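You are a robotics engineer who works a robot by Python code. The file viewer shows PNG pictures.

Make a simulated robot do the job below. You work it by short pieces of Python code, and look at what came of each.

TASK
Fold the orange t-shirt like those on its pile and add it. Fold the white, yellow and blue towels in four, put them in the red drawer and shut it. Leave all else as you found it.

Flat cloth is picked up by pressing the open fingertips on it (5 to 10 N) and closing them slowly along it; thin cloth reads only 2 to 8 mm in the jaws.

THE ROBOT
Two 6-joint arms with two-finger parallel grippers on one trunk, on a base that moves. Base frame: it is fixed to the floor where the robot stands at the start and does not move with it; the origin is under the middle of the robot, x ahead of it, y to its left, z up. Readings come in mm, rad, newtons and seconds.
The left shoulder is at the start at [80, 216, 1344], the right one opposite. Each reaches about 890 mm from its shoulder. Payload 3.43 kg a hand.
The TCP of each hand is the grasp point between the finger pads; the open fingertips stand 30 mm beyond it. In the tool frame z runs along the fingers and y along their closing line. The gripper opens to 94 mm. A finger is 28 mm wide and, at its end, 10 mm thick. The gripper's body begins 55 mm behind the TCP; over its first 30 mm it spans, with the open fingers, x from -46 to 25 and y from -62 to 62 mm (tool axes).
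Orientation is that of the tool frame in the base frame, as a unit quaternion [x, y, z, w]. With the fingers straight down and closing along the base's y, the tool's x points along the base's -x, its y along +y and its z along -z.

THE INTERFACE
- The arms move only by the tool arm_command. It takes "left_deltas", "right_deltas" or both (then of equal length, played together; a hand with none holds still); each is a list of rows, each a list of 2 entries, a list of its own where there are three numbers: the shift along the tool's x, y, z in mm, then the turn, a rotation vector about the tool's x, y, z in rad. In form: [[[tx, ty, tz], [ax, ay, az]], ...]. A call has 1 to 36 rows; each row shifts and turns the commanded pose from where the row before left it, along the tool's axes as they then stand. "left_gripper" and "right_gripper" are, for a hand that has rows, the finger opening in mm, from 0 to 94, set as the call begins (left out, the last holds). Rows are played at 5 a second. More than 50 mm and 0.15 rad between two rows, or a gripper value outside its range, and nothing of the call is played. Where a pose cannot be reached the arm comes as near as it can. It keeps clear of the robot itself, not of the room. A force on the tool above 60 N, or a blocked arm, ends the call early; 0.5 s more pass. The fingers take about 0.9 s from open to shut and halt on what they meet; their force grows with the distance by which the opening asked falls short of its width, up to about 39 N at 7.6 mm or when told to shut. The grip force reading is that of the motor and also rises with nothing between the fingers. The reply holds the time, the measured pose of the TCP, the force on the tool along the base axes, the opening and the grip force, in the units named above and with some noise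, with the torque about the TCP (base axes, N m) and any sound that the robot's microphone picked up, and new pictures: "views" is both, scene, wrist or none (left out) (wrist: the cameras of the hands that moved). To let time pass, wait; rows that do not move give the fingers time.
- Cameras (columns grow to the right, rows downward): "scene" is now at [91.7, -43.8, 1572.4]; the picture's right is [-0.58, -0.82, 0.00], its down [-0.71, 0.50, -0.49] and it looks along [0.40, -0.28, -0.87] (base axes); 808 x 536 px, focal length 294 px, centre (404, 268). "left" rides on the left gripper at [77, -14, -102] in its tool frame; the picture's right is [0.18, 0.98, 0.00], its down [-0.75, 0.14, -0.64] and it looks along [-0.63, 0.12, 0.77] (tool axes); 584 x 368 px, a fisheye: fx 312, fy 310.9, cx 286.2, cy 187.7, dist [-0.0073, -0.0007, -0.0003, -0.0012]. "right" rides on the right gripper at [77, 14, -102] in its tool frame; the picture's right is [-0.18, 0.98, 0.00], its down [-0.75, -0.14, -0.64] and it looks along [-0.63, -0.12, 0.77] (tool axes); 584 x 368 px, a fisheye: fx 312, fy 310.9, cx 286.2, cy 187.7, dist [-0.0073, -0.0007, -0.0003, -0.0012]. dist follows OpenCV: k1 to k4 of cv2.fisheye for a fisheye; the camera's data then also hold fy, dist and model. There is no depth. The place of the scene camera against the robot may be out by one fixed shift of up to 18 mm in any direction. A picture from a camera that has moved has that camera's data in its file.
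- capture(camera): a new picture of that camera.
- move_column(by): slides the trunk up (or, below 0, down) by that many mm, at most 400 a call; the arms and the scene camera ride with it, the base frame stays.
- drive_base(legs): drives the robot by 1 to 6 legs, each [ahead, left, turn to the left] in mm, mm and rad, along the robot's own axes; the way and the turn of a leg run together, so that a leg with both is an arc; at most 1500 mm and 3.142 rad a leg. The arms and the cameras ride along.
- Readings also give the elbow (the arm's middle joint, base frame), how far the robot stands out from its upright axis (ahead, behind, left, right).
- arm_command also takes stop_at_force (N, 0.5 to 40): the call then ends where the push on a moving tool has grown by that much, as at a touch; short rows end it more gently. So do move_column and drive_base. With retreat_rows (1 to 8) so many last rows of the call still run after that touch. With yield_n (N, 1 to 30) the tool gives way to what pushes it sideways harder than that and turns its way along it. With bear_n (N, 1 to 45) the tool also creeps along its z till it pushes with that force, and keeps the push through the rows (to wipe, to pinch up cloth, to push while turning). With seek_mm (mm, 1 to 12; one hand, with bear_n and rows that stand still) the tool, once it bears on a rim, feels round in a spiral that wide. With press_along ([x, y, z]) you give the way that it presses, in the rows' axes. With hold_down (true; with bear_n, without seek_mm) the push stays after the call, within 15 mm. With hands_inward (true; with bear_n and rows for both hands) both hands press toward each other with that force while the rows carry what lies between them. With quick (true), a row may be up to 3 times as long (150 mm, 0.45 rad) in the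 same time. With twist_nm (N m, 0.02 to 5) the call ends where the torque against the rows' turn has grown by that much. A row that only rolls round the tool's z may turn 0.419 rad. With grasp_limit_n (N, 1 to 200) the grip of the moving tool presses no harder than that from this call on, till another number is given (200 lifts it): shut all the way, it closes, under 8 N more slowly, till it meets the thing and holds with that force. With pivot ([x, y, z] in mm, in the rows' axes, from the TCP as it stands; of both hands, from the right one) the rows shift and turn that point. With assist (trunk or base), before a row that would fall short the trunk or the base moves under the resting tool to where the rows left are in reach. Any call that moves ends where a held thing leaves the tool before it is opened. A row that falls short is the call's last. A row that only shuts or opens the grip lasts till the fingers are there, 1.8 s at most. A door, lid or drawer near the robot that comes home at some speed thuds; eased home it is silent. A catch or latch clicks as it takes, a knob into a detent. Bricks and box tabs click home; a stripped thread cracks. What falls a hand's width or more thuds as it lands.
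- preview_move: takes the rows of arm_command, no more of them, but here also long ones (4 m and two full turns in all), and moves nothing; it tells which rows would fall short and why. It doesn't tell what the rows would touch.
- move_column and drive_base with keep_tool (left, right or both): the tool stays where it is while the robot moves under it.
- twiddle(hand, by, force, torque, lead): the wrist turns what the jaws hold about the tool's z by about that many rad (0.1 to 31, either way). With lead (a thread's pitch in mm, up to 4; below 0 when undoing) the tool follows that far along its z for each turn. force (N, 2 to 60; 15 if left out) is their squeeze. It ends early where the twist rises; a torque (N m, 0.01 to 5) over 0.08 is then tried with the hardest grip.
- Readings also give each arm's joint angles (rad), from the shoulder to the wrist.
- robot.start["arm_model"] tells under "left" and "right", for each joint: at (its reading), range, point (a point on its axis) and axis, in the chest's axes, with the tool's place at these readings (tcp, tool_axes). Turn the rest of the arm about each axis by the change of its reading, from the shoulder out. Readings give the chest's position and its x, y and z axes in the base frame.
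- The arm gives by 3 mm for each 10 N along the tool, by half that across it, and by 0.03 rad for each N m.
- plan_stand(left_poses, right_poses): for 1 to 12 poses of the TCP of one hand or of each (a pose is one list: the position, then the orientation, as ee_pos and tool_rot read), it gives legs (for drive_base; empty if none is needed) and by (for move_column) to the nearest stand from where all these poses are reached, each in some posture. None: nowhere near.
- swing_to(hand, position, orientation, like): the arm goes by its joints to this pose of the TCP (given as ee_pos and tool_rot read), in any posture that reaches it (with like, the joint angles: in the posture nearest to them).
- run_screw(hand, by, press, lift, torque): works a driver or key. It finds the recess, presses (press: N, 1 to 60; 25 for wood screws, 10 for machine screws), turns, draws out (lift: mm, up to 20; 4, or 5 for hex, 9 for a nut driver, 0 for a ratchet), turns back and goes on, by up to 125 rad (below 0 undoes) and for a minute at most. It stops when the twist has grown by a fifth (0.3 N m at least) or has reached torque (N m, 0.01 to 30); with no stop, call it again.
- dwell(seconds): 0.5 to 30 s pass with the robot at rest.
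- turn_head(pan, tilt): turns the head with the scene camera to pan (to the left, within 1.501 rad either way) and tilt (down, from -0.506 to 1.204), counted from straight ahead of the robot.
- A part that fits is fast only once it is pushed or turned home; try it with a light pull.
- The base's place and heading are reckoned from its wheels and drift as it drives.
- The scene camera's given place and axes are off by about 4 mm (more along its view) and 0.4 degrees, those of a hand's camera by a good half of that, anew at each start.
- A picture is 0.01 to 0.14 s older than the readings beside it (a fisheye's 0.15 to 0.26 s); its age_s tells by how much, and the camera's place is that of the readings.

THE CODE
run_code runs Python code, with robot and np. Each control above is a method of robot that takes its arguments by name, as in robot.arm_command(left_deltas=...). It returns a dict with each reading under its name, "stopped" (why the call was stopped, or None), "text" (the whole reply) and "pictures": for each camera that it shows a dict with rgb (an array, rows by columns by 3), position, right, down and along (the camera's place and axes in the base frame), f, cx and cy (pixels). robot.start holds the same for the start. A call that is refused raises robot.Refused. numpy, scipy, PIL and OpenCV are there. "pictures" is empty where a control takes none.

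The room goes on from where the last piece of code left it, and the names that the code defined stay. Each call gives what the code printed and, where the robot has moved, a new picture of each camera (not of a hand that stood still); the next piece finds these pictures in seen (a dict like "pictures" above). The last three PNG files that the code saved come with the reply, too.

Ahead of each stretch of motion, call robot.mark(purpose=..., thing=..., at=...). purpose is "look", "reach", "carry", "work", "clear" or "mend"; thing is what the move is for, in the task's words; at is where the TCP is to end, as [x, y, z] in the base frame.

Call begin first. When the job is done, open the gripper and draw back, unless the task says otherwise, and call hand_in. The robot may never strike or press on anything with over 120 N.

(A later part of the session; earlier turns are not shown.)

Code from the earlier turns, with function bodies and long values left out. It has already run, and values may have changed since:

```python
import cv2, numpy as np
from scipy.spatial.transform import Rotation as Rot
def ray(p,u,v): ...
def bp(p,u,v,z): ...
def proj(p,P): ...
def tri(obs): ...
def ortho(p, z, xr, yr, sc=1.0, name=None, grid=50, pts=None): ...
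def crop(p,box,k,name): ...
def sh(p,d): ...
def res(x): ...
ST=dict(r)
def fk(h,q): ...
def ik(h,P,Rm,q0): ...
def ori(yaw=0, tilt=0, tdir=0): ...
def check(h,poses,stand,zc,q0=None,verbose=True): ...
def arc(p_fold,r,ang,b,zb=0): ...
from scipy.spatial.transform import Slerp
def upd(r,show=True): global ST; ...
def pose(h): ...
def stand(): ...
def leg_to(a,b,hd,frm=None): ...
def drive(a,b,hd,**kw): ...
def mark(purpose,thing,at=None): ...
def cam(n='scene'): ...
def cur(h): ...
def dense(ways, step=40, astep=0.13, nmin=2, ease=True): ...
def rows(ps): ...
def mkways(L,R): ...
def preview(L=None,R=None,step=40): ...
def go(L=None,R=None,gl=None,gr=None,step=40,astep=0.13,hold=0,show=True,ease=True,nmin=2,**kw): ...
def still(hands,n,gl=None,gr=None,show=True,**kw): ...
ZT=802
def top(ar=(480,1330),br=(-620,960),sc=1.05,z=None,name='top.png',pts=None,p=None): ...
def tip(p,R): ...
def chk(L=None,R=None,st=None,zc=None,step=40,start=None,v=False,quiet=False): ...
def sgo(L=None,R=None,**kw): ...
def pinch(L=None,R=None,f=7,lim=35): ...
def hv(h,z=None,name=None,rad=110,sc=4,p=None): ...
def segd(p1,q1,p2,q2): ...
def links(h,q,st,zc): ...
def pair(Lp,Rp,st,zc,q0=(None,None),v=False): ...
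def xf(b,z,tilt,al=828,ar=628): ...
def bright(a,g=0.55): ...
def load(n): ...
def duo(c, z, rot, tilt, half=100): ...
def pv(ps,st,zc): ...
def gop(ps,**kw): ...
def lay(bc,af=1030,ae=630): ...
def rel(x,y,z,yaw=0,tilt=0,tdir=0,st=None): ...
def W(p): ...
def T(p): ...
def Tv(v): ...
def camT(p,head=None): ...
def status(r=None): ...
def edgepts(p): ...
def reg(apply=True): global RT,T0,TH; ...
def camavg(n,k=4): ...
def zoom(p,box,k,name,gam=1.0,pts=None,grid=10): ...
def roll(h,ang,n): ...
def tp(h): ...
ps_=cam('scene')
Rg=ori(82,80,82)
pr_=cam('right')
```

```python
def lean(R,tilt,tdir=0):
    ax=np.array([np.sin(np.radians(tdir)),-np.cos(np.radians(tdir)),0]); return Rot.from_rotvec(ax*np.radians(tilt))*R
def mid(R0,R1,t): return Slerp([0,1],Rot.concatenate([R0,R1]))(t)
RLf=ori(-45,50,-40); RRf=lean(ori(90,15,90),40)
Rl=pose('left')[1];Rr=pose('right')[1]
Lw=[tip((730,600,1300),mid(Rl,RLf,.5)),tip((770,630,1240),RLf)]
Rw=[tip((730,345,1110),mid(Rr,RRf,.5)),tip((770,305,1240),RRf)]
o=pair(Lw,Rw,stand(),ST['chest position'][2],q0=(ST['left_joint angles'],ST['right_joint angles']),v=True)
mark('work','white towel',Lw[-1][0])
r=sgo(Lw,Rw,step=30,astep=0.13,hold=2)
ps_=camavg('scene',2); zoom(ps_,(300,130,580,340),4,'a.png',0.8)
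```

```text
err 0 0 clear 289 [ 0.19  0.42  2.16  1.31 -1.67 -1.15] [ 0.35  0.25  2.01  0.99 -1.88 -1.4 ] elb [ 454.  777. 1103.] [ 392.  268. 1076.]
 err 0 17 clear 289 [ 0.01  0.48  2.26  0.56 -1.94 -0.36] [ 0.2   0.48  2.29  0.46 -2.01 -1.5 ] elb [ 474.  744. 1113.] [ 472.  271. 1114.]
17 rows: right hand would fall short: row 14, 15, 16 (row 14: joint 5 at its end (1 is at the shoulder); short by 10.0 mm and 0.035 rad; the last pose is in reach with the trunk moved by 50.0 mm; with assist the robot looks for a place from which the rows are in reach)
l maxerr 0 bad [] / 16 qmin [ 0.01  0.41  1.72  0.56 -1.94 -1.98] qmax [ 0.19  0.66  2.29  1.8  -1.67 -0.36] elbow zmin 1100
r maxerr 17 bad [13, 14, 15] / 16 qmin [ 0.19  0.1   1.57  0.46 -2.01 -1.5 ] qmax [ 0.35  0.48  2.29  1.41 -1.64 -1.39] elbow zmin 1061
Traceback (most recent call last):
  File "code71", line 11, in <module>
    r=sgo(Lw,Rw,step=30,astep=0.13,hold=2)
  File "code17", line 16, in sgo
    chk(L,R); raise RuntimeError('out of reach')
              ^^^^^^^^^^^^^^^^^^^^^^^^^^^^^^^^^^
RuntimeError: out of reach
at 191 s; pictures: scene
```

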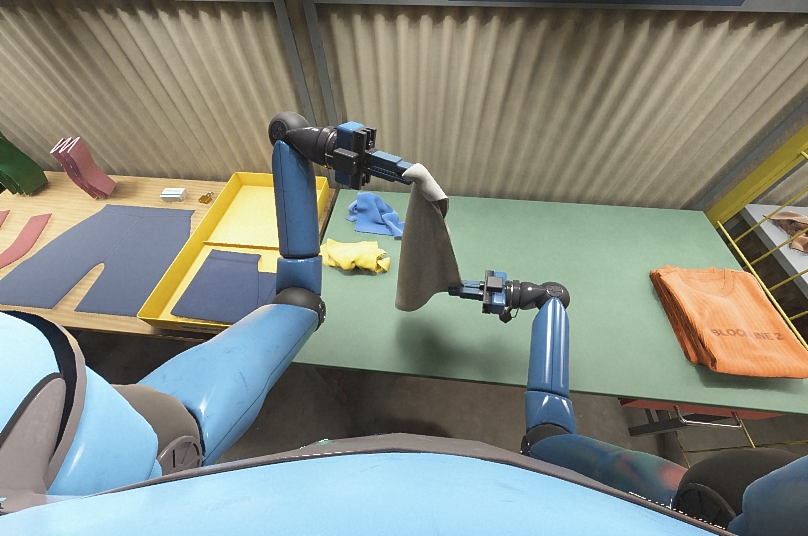

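```python
RRf=lean(ori(90,15,90),50)
Lw=[tip((735,600,1300),mid(Rl,RLf,.5)),tip((780,630,1230),RLf)]
Rw=[tip((735,345,1105),mid(Rr,RRf,.5)),tip((780,305,1230),RRf)]
r=sgo(Lw,Rw,step=30,astep=0.13,hold=2)
ps_=camavg('scene',2); zoom(ps_,(300,130,580,340),4,'a.png',0.8)
```

```text
17 rows: every row is in reach
  l [ 761.5  643.7 1249.5] tip [ 779.1  629.  1230.2] z-ax [ 0.59 -0.49 -0.64] F [ 1.9 -1.1  0.5] open 4.8 gf 31.3
  r [ 758.5  297.7 1248.8] tip [ 780.7  305.5 1230.2] z-ax [ 0.74  0.26 -0.62] F [-1.1 -0.3 -0.8] open 6.8 gf 34.1
  t 196.1 stand [194.3 526.1   0. ] chest z 1417.7 stopped: None
  rows 19 err {'l': array([-0.9, -1. ,  0.2]), 'r': array([0.7, 0.5, 0.2])}
   ["left joints allow a turn about the tool's z of: [2.618, -3.316]", "right joints allow a turn about the tool's z of: [4.538, -1.396]"]
at 196 s; pictures: scene, right, left, a.png
```

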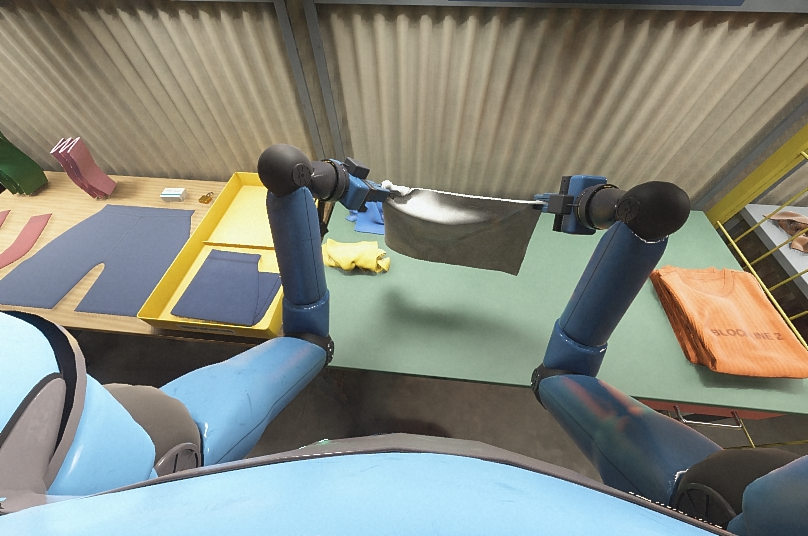

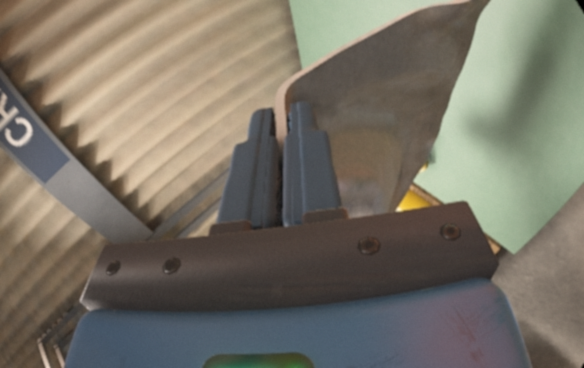

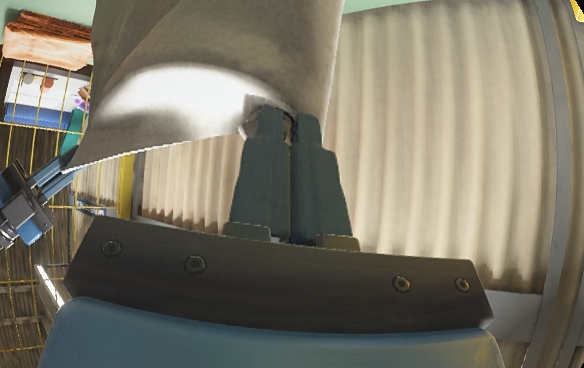

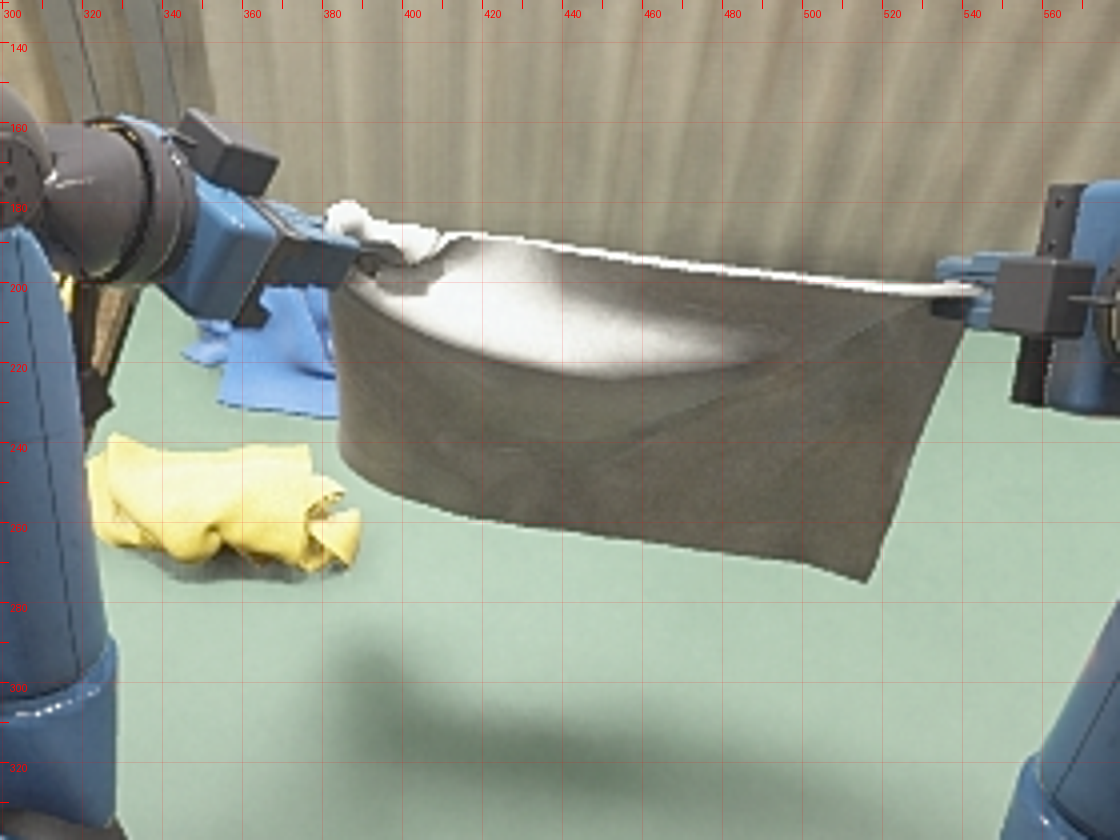

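```python
pl=camavg('left',2);pr_=camavg('right',2)
zoom(pl,(40,0,400,220),3.5,'a.png',0.7); zoom(pr_,(260,0,520,230),4,'b.png',0.7)
def onplane(p,u,v,ax,val):
    d=ray(p,u,v);o=p['position'];return o+d*(val-o[ax])/d[ax]
for a_ in(760,790): print(a_,onplane(ps_,516,275,0,a_),onplane(ps_,450,263,0,a_),onplane(ps_,400,253,0,a_),onplane(ps_,384,240,0,a_))
print(tri([(ps_,516,275),(pr_,490,-2)]))
```

```text
760 [760.  285.3 988.4] [ 760.   466.4 1019.2] [ 760.   599.1 1045.6] [ 760.   638.4 1092.5]
790 [790.  268.9 946.7] [790.  461.6 979.4] [ 790.   602.7 1007.5] [ 790.   644.5 1057.4]
(array([755.8, 291.1, 999.7]), [3.704403955261198, 3.704403955261389])
at 199 s; pictures: a.png, b.png
```

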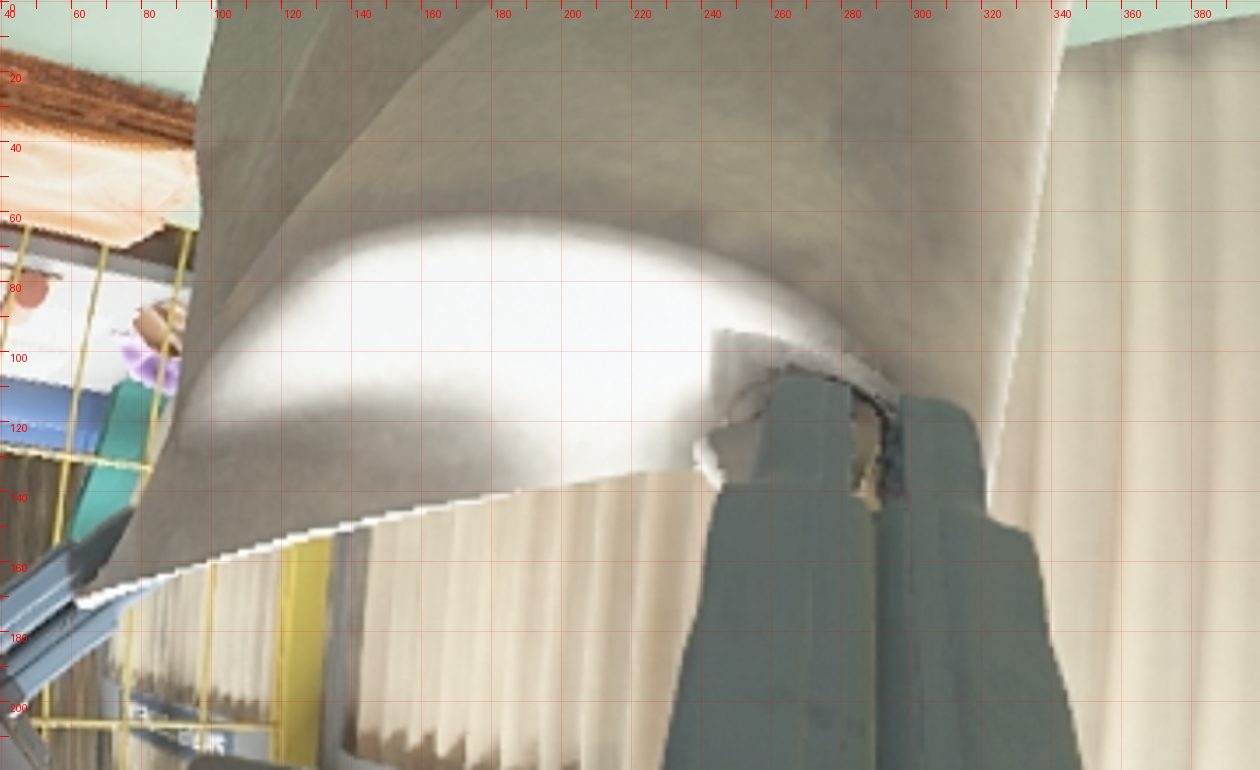

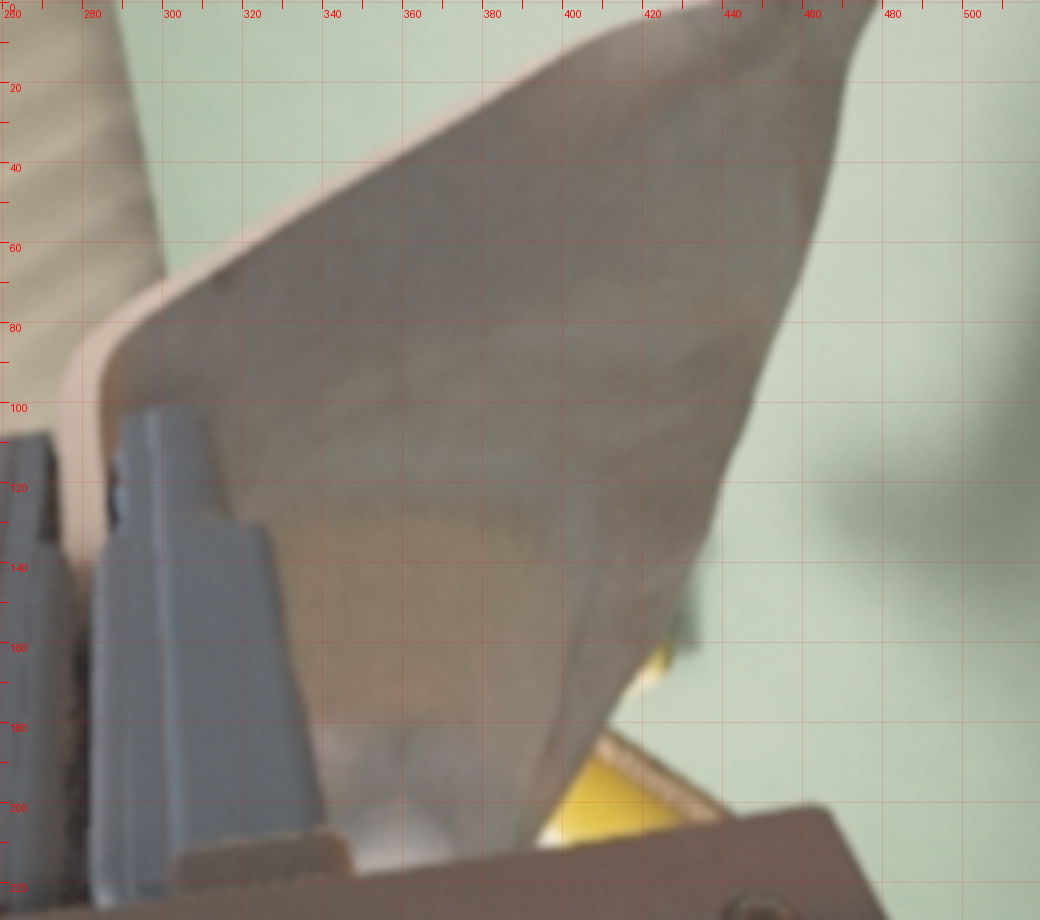

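```python
RLf=lean(ori(-80,10,-90),48)
r=sgo([tip((780,655,1225),RLf)],[tip((780,280,1225),RRf)],step=15,astep=0.12,hold=2)
ps_=camavg('scene',2); zoom(ps_,(300,130,580,340),4,'a.png',0.8)
```

```text
9 rows: every row is in reach
  l [ 759.   659.9 1244.1] tip [ 780.9  654.5 1224.4] z-ax [ 0.73 -0.18 -0.66] F [ 1.8 -5.7 -0.4] open 4.8 gf 31.9
  r [ 758.3  273.3 1244.3] tip [ 780.5  280.9 1225.6] z-ax [ 0.74  0.25 -0.62] F [-0.6  4.2  0.2] open 6.8 gf 34.5
  t 201.4 stand [194.3 526.1   0. ] chest z 1417.7 stopped: None
  rows 11 err {'l': array([ 1. , -0.3, -0.7]), 'r': array([0.5, 1.1, 0.7])}
   ["left joints allow a turn about the tool's z of: [1.571, -4.189]", "right joints allow a turn about the tool's z of: [4.538, -1.396]"]
at 202 s; pictures: scene, right, left, a.png
```

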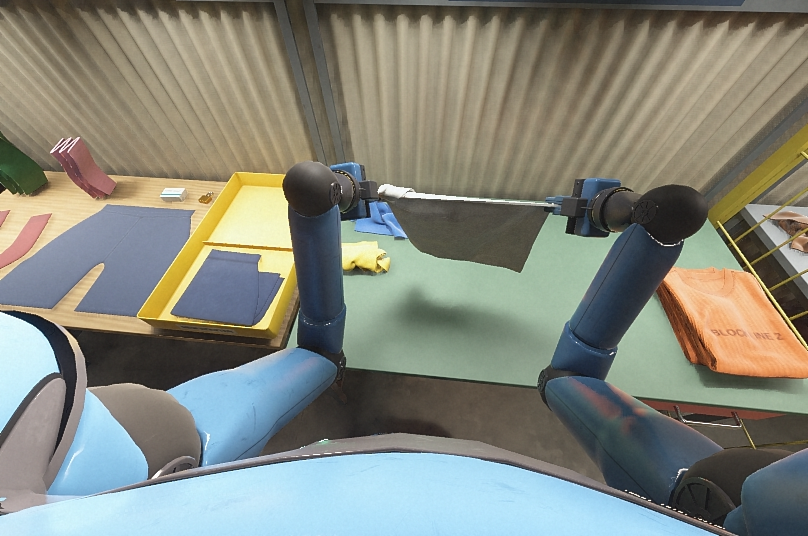

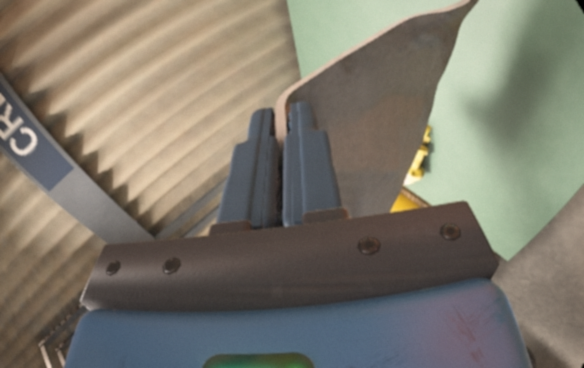

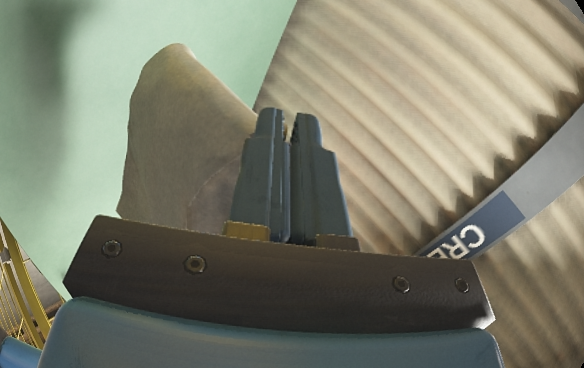

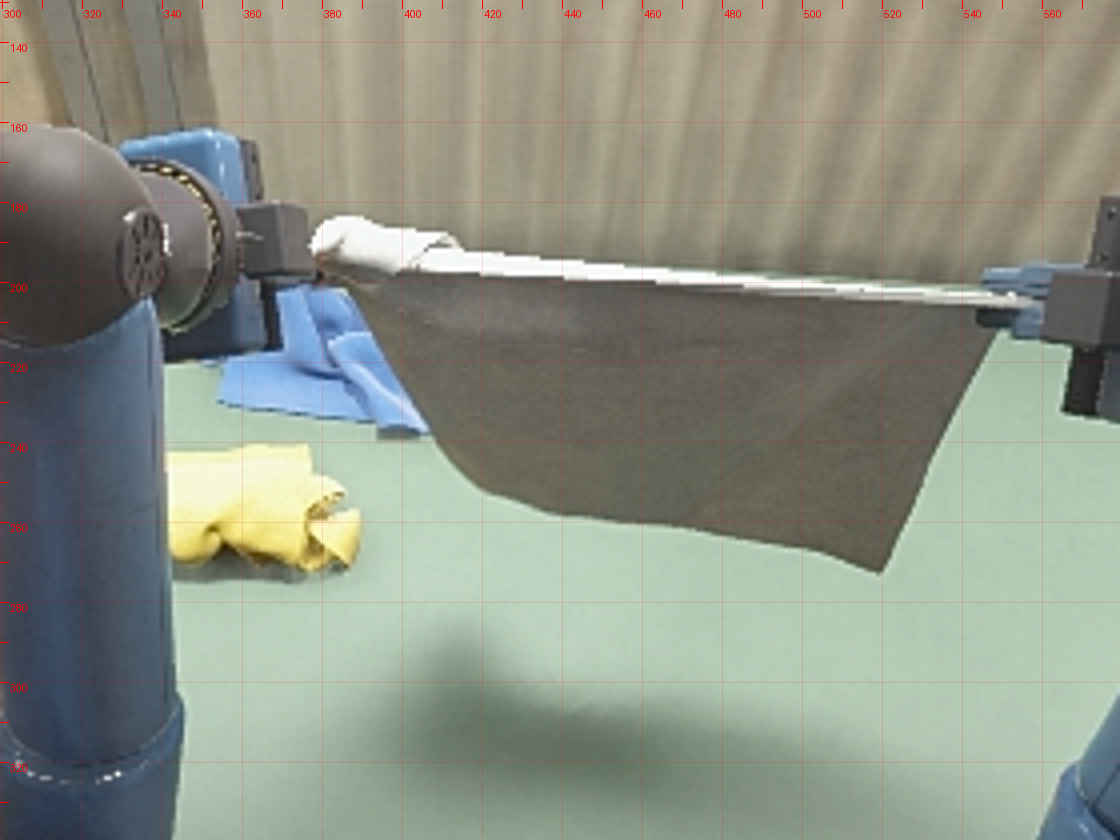

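```python
RR2=lean(ori(90,0,90),80); RL2=ori(-50,72,-50)
Rl=pose('left')[1];Rr=pose('right')[1]
Lw=[tip((770,610,1130),mid(Rl,RL2,.4)),tip((740,510,1080),RL2)]
Rw=[tip((795,335,1330),mid(Rr,RR2,.6)),tip((800,390,1400),RR2)]
o=pair(Lw,Rw,stand(),ST['chest position'][2],q0=(ST['left_joint angles'],ST['right_joint angles']),v=True)
mark('mend','white towel',Lw[-1][0])
r=sgo(Lw,Rw,step=30,show=False)
r=still(['left'],1,gl=60,show=False)
r=sgo([tip((690,570,1050),RL2),tip((660,610,975),ori(-50,78,-50))],step=30,hold=3)
ps_=camavg('scene',2); zoom(ps_,(330,100,580,340),4,'a.png',0.8)
```

```text
err 0 0 clear 261 [-0.08  0.16  2.22  0.4  -1.52 -1.01] [-0.    0.48  2.45  0.1  -1.74 -1.54] elb [ 368.  734. 1066.] [ 476.  311. 1115.]
 err 0 0 clear 151 [-0.19 -0.04  2.04  0.8  -1.   -0.76] [-0.26  0.56  2.44 -0.26 -1.61 -1.54] elb [ 297.  737. 1054.] [ 491.  369. 1131.]
10 rows: every row is in reach
7 rows: every row is in reach
  l [641.4 633.3 981.3] tip [660.3 610.8 975.1] z-ax [ 0.63 -0.75 -0.21] F [ 1.4 -2.7  0.2] open 60.0 gf 0.0
  r [ 769.   388.2 1405.6] tip [ 798.5  388.4 1400.4] z-ax [ 0.98  0.   -0.17] F [-1.3 -1.  -0.4] open 6.8 gf 34.4
  t 208.0 stand [194.3 526.1   0. ] chest z 1417.7 stopped: None
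  rows 10 err {'l': array([0.3, 0.8, 0.1])}
   ["left joints allow a turn about the tool's z of: [1.396, -4.363]"]
at 208 s; pictures: scene, right, left, a.png
```

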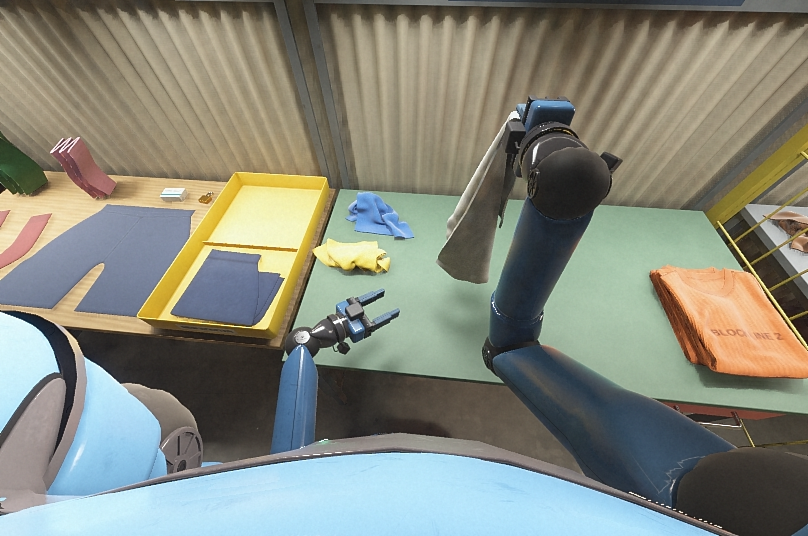

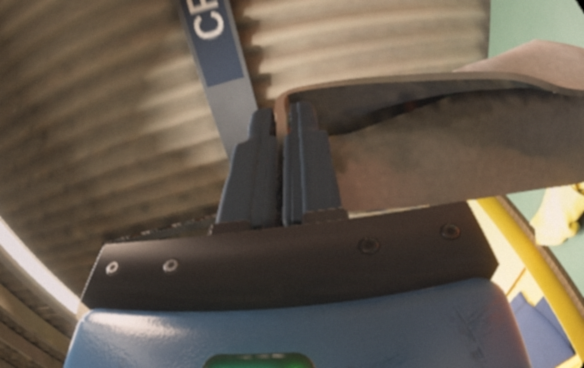

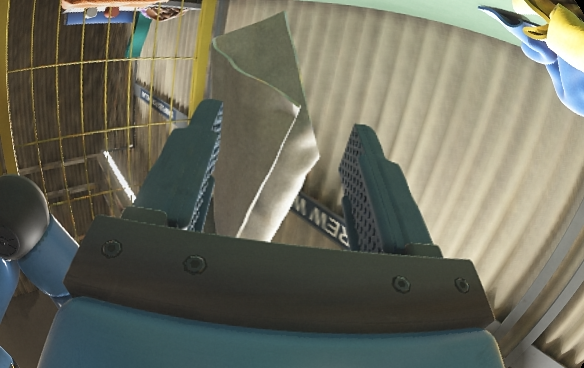

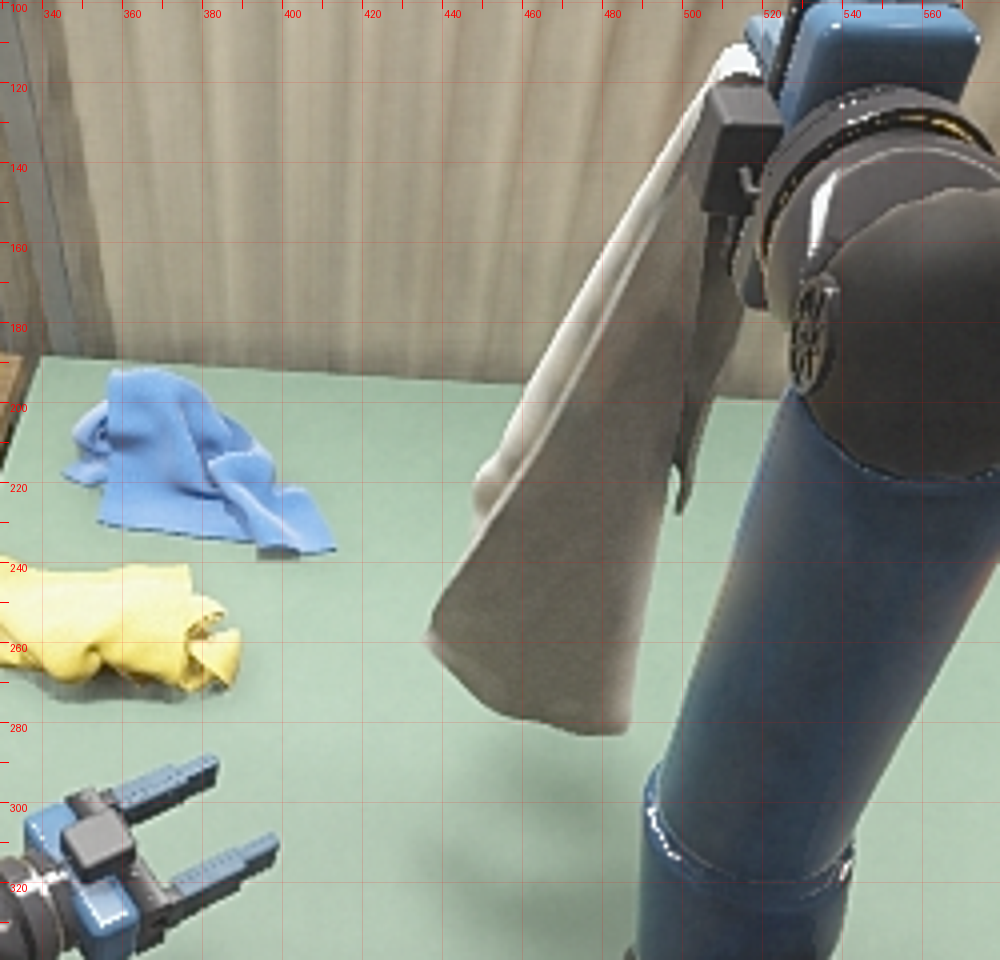

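```python
ps_=cam('scene');pl=cam('left')
zoom(ps_,(420,200,520,300),8,'a.png',0.8); zoom(pl,(190,0,370,250),4.5,'b.png',0.8)
print('corner',tri([(ps_,436,259),(pl,299,108)]),'edge',tri([(ps_,452,276),(pl,250,72)]),tri([(ps_,485,282),(pl,213,41)]),tri([(ps_,462,212),(pl,245,215)]))
```

```text
corner (array([784.9, 501. , 997.4]), [1.9543423458901072, 1.9543423458900855]) edge (array([751.5, 454. , 970.1]), [1.205038234027179, 1.205038234027081]) (array([757.2, 358.4, 945.7]), [0.8365046869164937, 0.8365046869166611]) (array([ 788.1,  449.9, 1166.7]), [11.340576009722785, 11.340576009722835])
at 212 s; pictures: a.png, b.png
```

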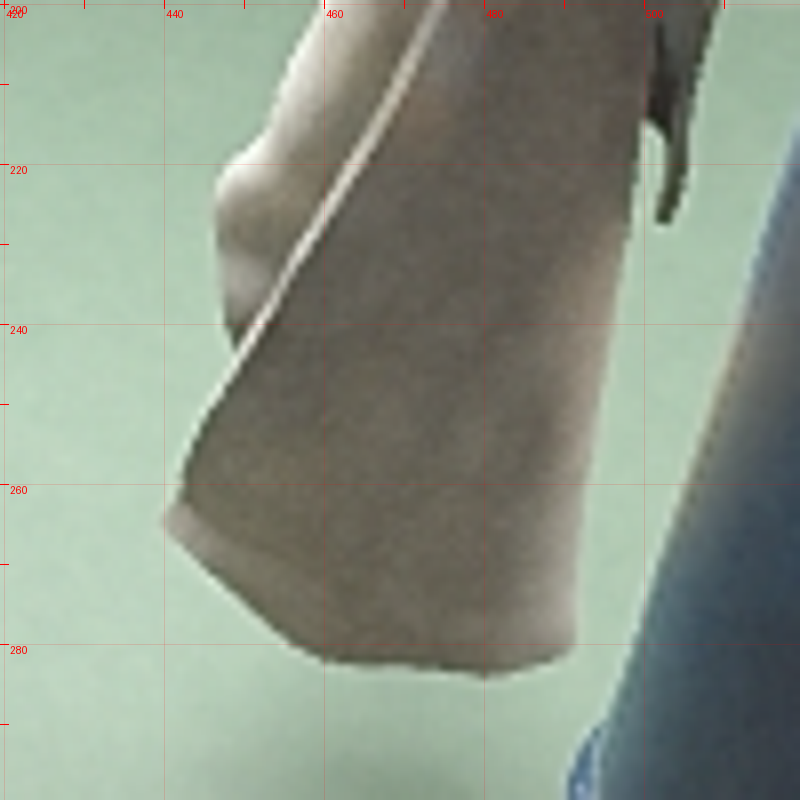

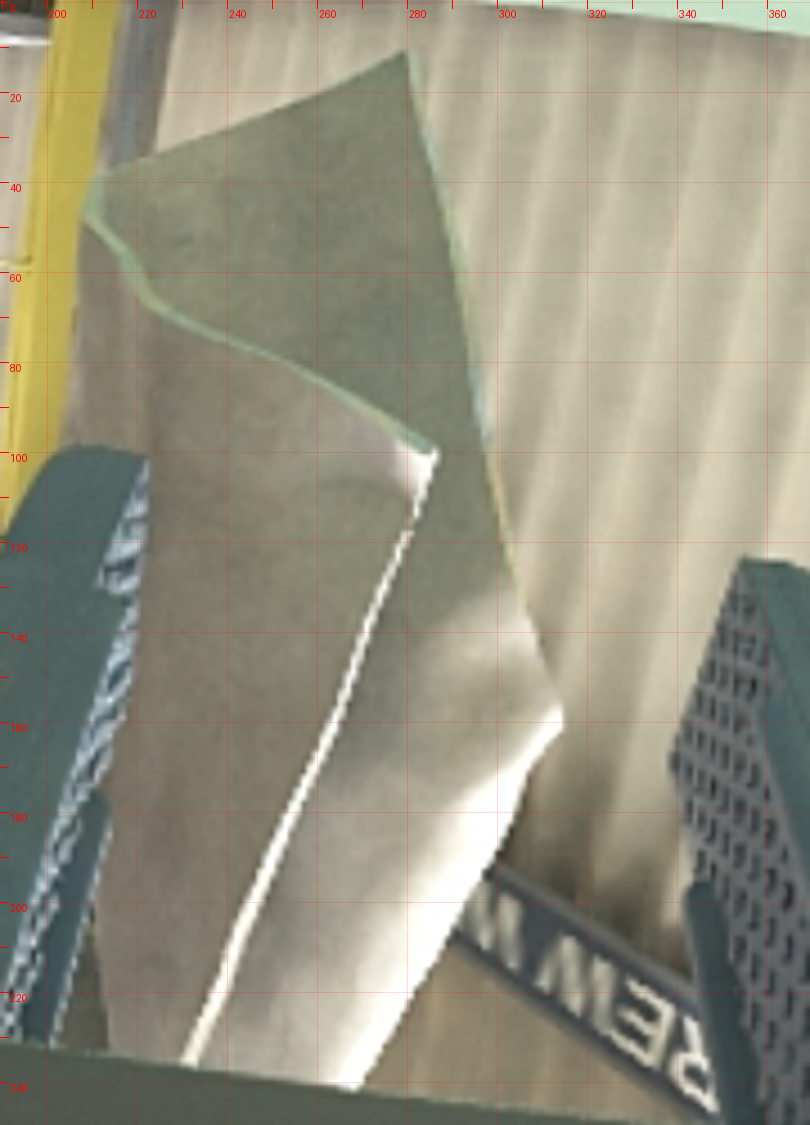

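```python
X,e=tri([(ps_,440,265),(pl,287,100)]);print(X,e,tri([(ps_,458,281),(pl,225,68)]))
Rg=ori(-100,82,-100)
mark('reach','white towel',X)
r=sgo([tip((735,590,990),ori(-85,80,-85)),tip((775,545,995),Rg)],step=35,gl=64)
ps_=cam('scene');pl=cam('left')
zoom(ps_,(400,200,520,310),7,'a.png',0.8); zoom(pl,(190,0,370,250),4,'b.png',0.8)
```

```text
[773.  490.7 990.1] [0.6028822637234325, 0.602882263723354] (array([734.1, 436.8, 970.5]), [3.415112258081706, 3.415112258081662])
8 rows: every row is in reach
  l [780.3 574.  999. ] tip [775.2 544.7 994.9] z-ax [-0.17 -0.98 -0.14] F [ 2.4 -3.1 -2.2] open 64.0 gf 0.2
  r [ 768.9  388.9 1405.7] tip [ 798.5  389.1 1400.5] z-ax [ 0.98  0.   -0.17] F [-2.5 -0.5 -0.1] open 6.8 gf 34.5
  t 213.8 stand [194.2 526.1   0. ] chest z 1417.7 stopped: None
  rows 8 err {'l': array([ 0.1, -0.2, -0.2])}
   ["left joints allow a turn about the tool's z of: [1.047, -4.887]"]
at 214 s; pictures: scene, left, a.png, b.png
```

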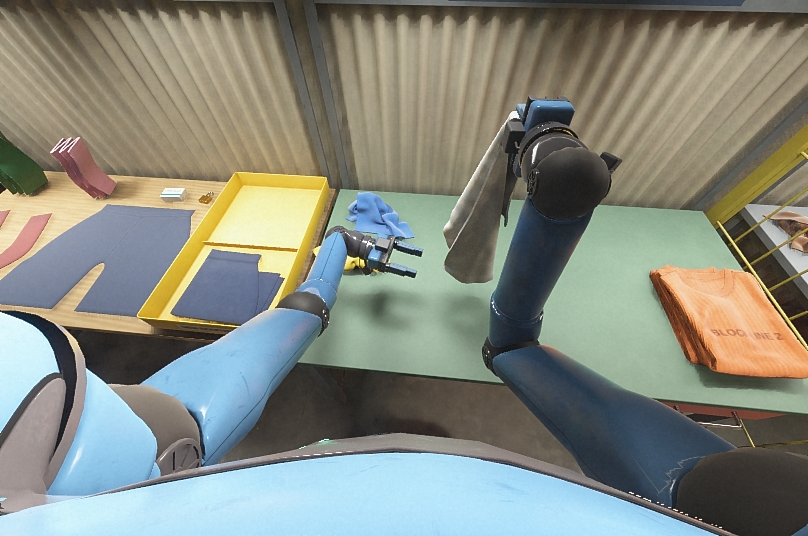

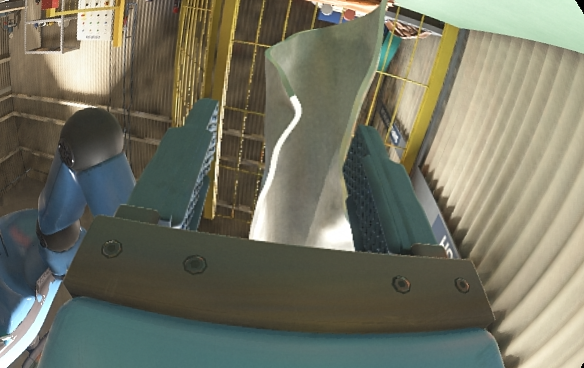

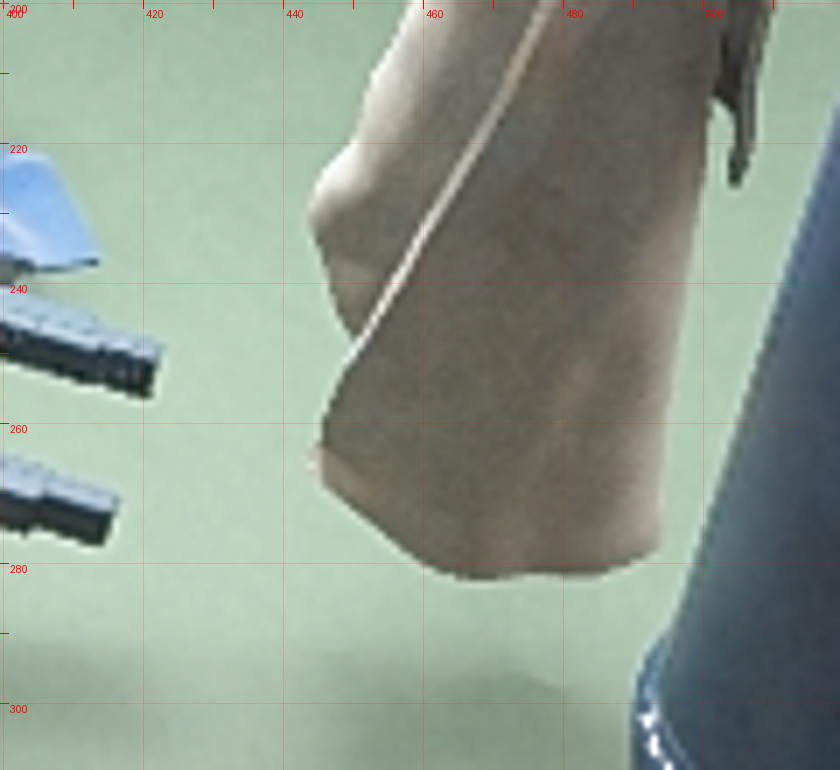

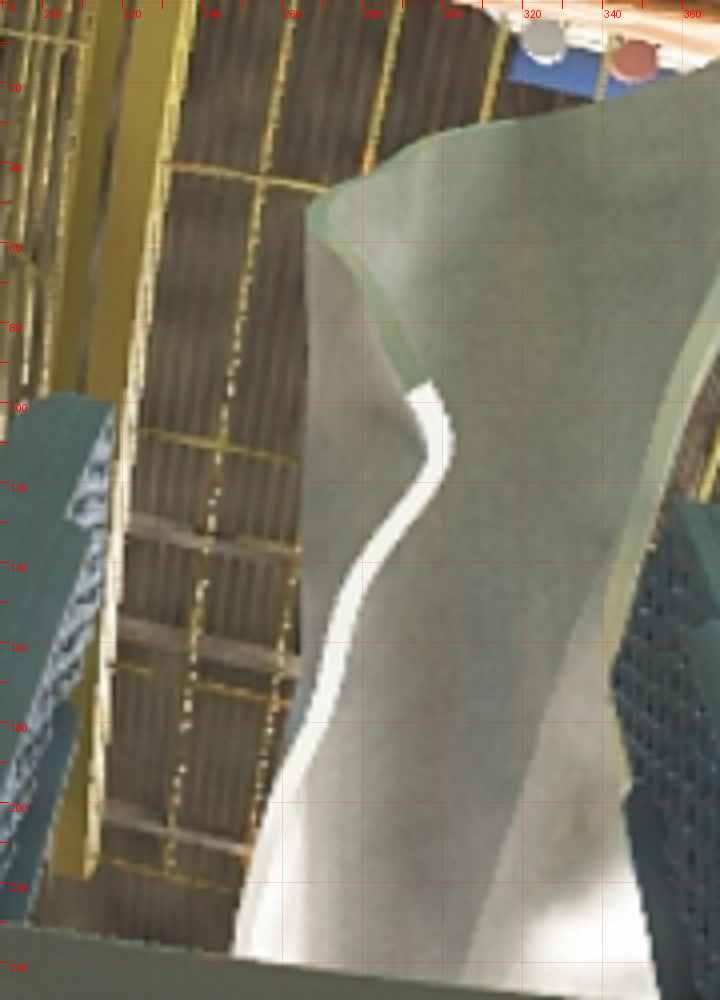

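```python
X,e=tri([(ps_,444,267),(pl,294,96)]);print(X,e)
Rg=ori(-104,80,-104); zt_=Rg.as_matrix()[:,2]
P=X+33*zt_+np.array([0,0,11])
r=sgo([tip(P-30*zt_,Rg),tip(P,Rg)],step=22,show=False)
pl=cam('left'); zoom(pl,(190,0,400,250),3,'b.png',0.8)
r=still(['left'],1,gl=0,grasp_limit_n=30)
```

```text
[768.7 479.6 989.7] [1.589885195439686, 1.5898851954398951]
6 rows: every row is in reach
  l [768.3 476.4 999.1] tip [761.3 447.7 993.8] z-ax [-0.23 -0.96 -0.18] F [ 2.8 -1.  -1.3] open 7.0 gf 34.5
  r [ 769.5  388.6 1405.4] tip [ 799.1  388.7 1400.2] z-ax [ 0.98  0.   -0.17] F [-2.5 -0.5 -0.2] open 6.8 gf 34.3
  t 221.9 stand [194.3 526.1   0. ] chest z 1417.7 stopped: None
   ["left joints allow a turn about the tool's z of: [1.047, -4.712]"]
at 222 s; pictures: scene, left, b.png
```

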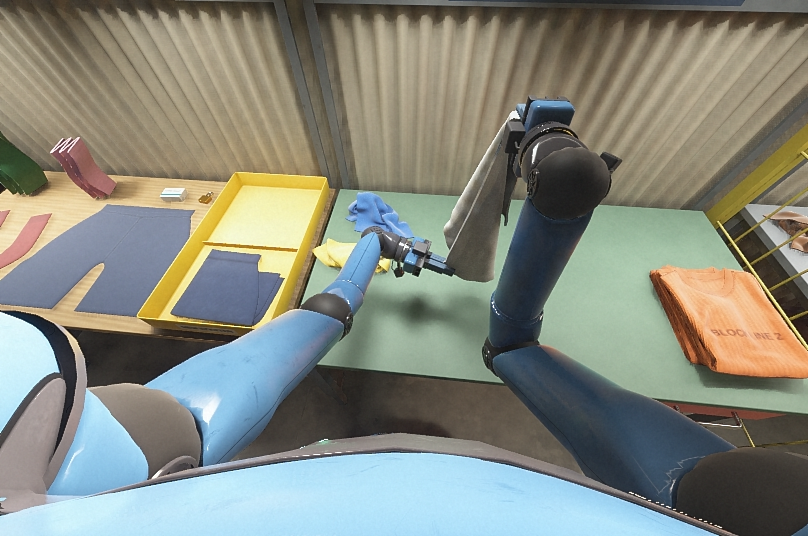

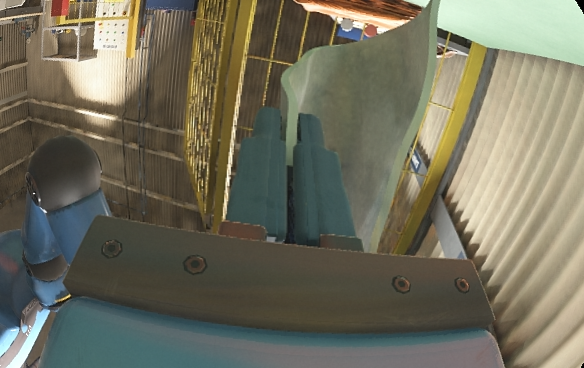

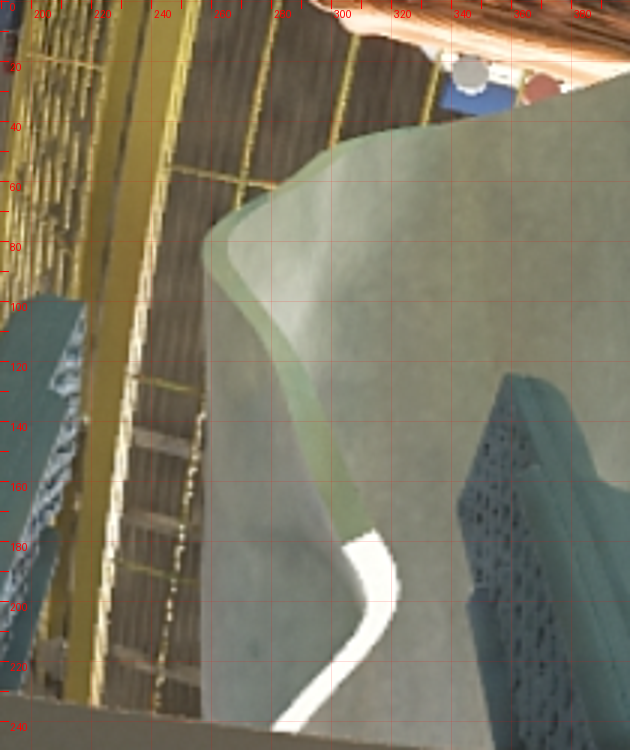

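```python
RL3=lean(ori(-90,3,-90),50); RR3=lean(ori(90,10,90),50)
Rl=pose('left')[1];Rr=pose('right')[1]
Lw=[tip((750,600,1020),mid(Rl,RL3,.45)),tip((740,725,1120),RL3)]
Rw=[tip((770,345,1290),mid(Rr,RR3,.45)),tip((740,327,1120),RR3)]
o=pair(Lw,Rw,stand(),ST['chest position'][2],q0=(ST['left_joint angles'],ST['right_joint angles']),v=True)
mark('work','white towel',Lw[-1][0])
r=sgo(Lw,Rw,step=32,show=False)
c=stand(); r=drive(c[0]-10,c[1]-130,0)
ps_=camavg('scene',2); zoom(ps_,(280,180,580,380),4,'a.png',0.8)
```

```text
err 0 0 clear 314 [ 0.07  0.22  1.78  0.84 -1.66 -1.54] [-0.05  0.34  2.51  0.03 -1.69 -1.53] elb [ 389.  750. 1072.] [ 430.  319. 1089.]
 err 0 0 clear 315 [-0.02  0.03  2.39  0.04 -1.55 -1.56] [ 0.08  0.04  2.37  0.24 -1.55 -1.63] elb [ 323.  741. 1057.] [ 324.  306. 1057.]
14 rows: every row is in reach
  l [ 706.2  596.9 1140.3] tip [ 729.1  595.3 1121. ] z-ax [ 0.76 -0.05 -0.64] F [ 2.4  0.1 -0.3] open 6.8 gf 33.8
  r [ 706.7  191.2 1139.2] tip [ 729.4  196.4 1120.3] z-ax [ 0.76  0.17 -0.63] F [-0.6 -1.   0.4] open 6.8 gf 33.7
  t 227.3 stand [183.7 391.8  -0.2] chest z 1417.7 stopped: None
at 228 s; pictures: scene, right, left, a.png
```

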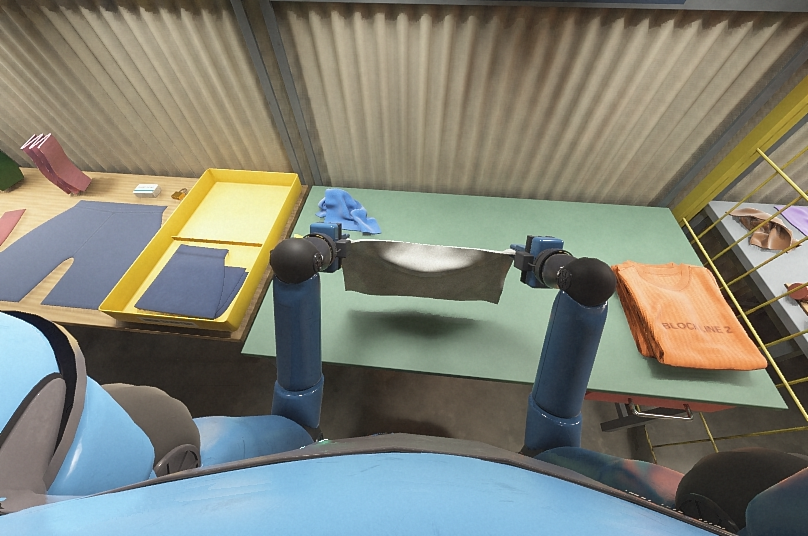

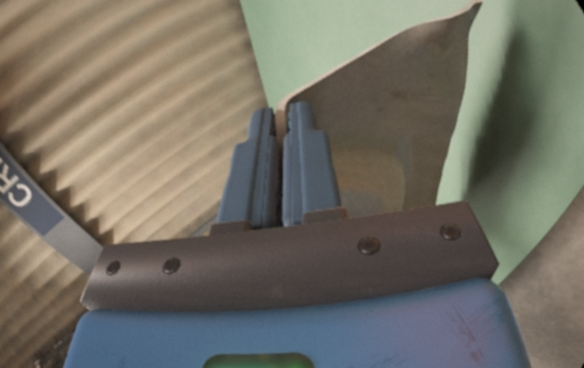

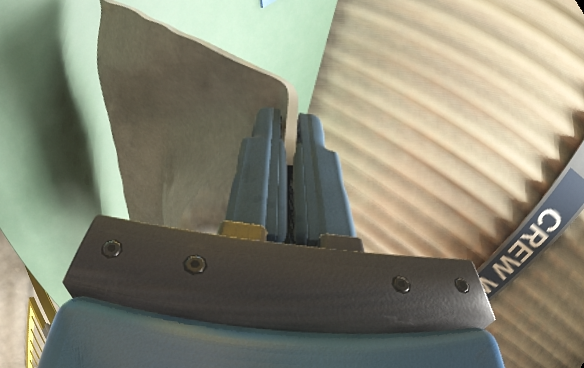

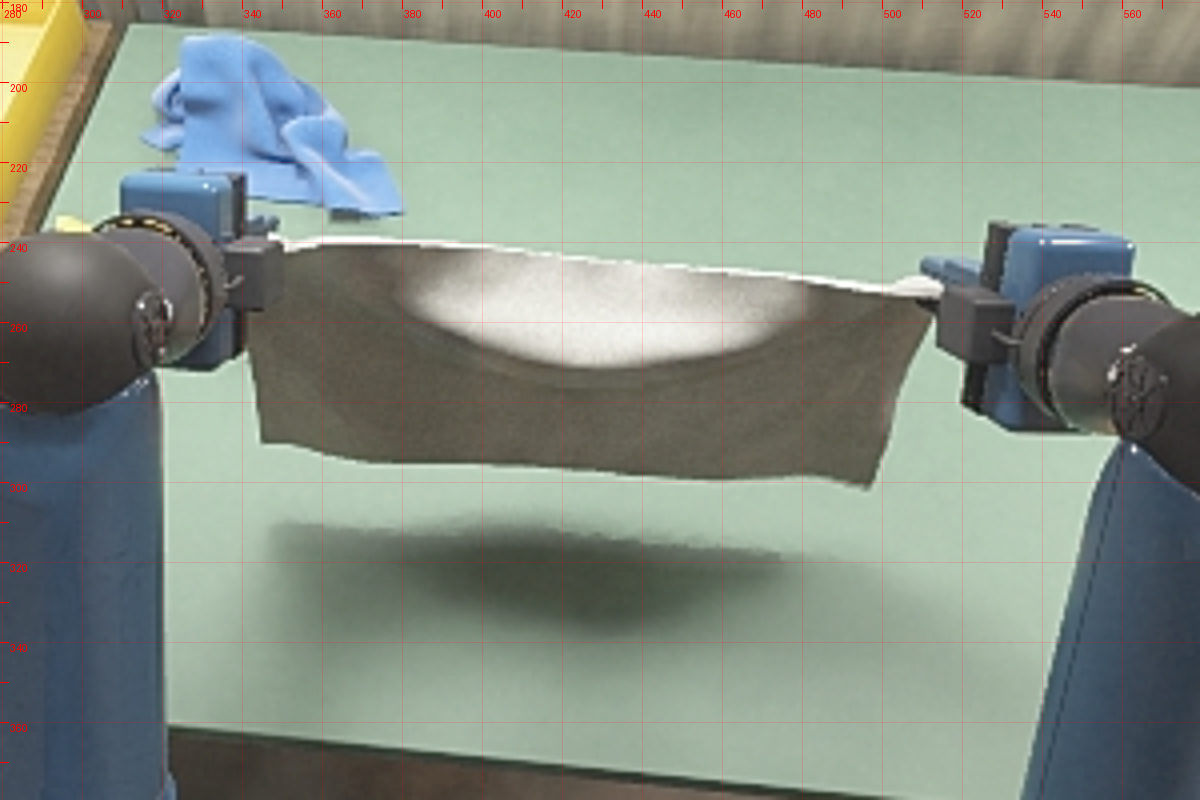

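```python
ps_=cam();pl=cam('left');pr_=cam('right')
zoom(pr_,(400,0,520,60),6,'b.png'); 
X,e=tri([(ps_,497,302),(pr_,480,2)]);print(X,e); print(onplane(ps_,345,290,2,X[2]), tri([(ps_,345,290),(pl,101,-4)]))
```

```text
[720.8 182.4 884.2] [1.0319286529795872, 1.0319286529795033]
[718.8 635.4 884.2] (array([722.9, 635.2, 881.9]), [2.641501450856934, 2.6415014508568775])
at 231 s; pictures: b.png
```

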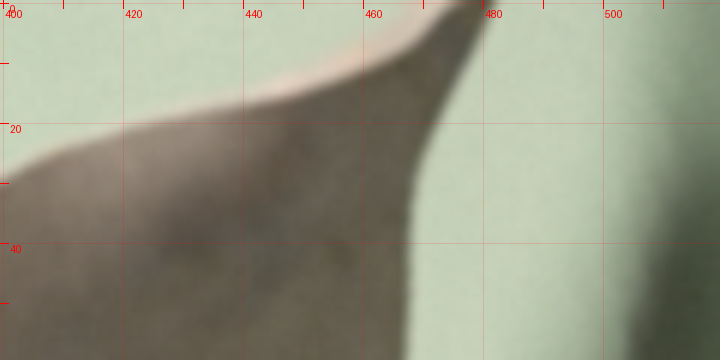

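```python
def two(a,z,bl,br,ln=50,il=3,ir=10,skew=0): return tip((a+skew,bl,z),lean(ori(-90,il,-90),ln)),tip((a-skew,br,z),lean(ori(90,ir,90),ln))
bl,br=606,186
ps=[two(670,1050,bl,br,48),two(715,1015,bl,br,45),two(785,968,bl,br,42),two(832,915,bl,br,42),two(812,875,bl,br,48),two(775,850,bl,br,52)]
o=pv(ps,stand(),ST['chest position'][2])
mark('work','white towel',(720,606,845))
r=gop(ps,step=22)
pl=cam('left');pr_=cam('right')
ortho(pl,ZT+5,(620,920),(380,720),2.2,'a.png',grid=25);ortho(pr_,ZT+5,(620,920),(80,420),2.2,'b.png',grid=25)
p=top((580,950),(80,720),2,z=ZT+5)
```

```text
err 0 0 clear 307 [ 0.05 -0.24  2.42  0.09 -1.34 -1.62] [ 0.13 -0.23  2.4   0.28 -1.36 -1.72] elb [ 214.  605. 1057.] [ 217.  182. 1057.]
 err 0 0 clear 315 [ 0.04 -0.12  2.22  0.08 -1.31 -1.62] [ 0.1  -0.11  2.2   0.26 -1.33 -1.71] elb [ 256.  607. 1054.] [ 259.  176. 1054.]
 err 0 0 clear 315 [ 0.03  0.05  1.9   0.08 -1.22 -1.62] [ 0.08  0.06  1.88  0.24 -1.23 -1.72] elb [ 320.  609. 1058.] [ 322.  171. 1058.]
 err 0 0 clear 315 [ 0.03  0.15  1.61  0.08 -1.03 -1.63] [ 0.07  0.17  1.58  0.26 -1.04 -1.76] elb [ 356.  610. 1065.] [ 359.  169. 1067.]
 err 0 0 clear 315 [ 0.03  0.05  1.56  0.11 -0.77 -1.67] [ 0.08  0.06  1.53  0.33 -0.8  -1.86] elb [ 319.  609. 1058.] [ 323.  171. 1059.]
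 err 0 0 clear 315 [ 0.04 -0.07  1.57  0.14 -0.6  -1.71] [ 0.09 -0.05  1.55  0.42 -0.64 -1.98] elb [ 276.  608. 1054.] [ 280.  174. 1054.]
20 rows: every row is in reach
  l [751.2 608.3 868. ] tip [774.7 606.8 849.5] z-ax [ 0.79 -0.05 -0.62] F [ 1.7 -0.9  0.7] open 6.8 gf 34.8
  r [751.8 181.3 868.6] tip [775.1 186.5 850.4] z-ax [ 0.78  0.17 -0.61] F [-1.  -1.   1.4] open 6.8 gf 33.6
  t 235.6 stand [183.6 392.   -0.2] chest z 1417.7 stopped: None
  rows 20 err {'l': array([-0.2,  0.7, -0.4]), 'r': array([0.1, 0.5, 0.4])}
   ["left joints allow a turn about the tool's z of: [1.222, -4.712]", "right joints allow a turn about the tool's z of: [4.887, -1.047]"]
at 236 s; pictures: scene, right, left, a.png, b.png, top.png
```

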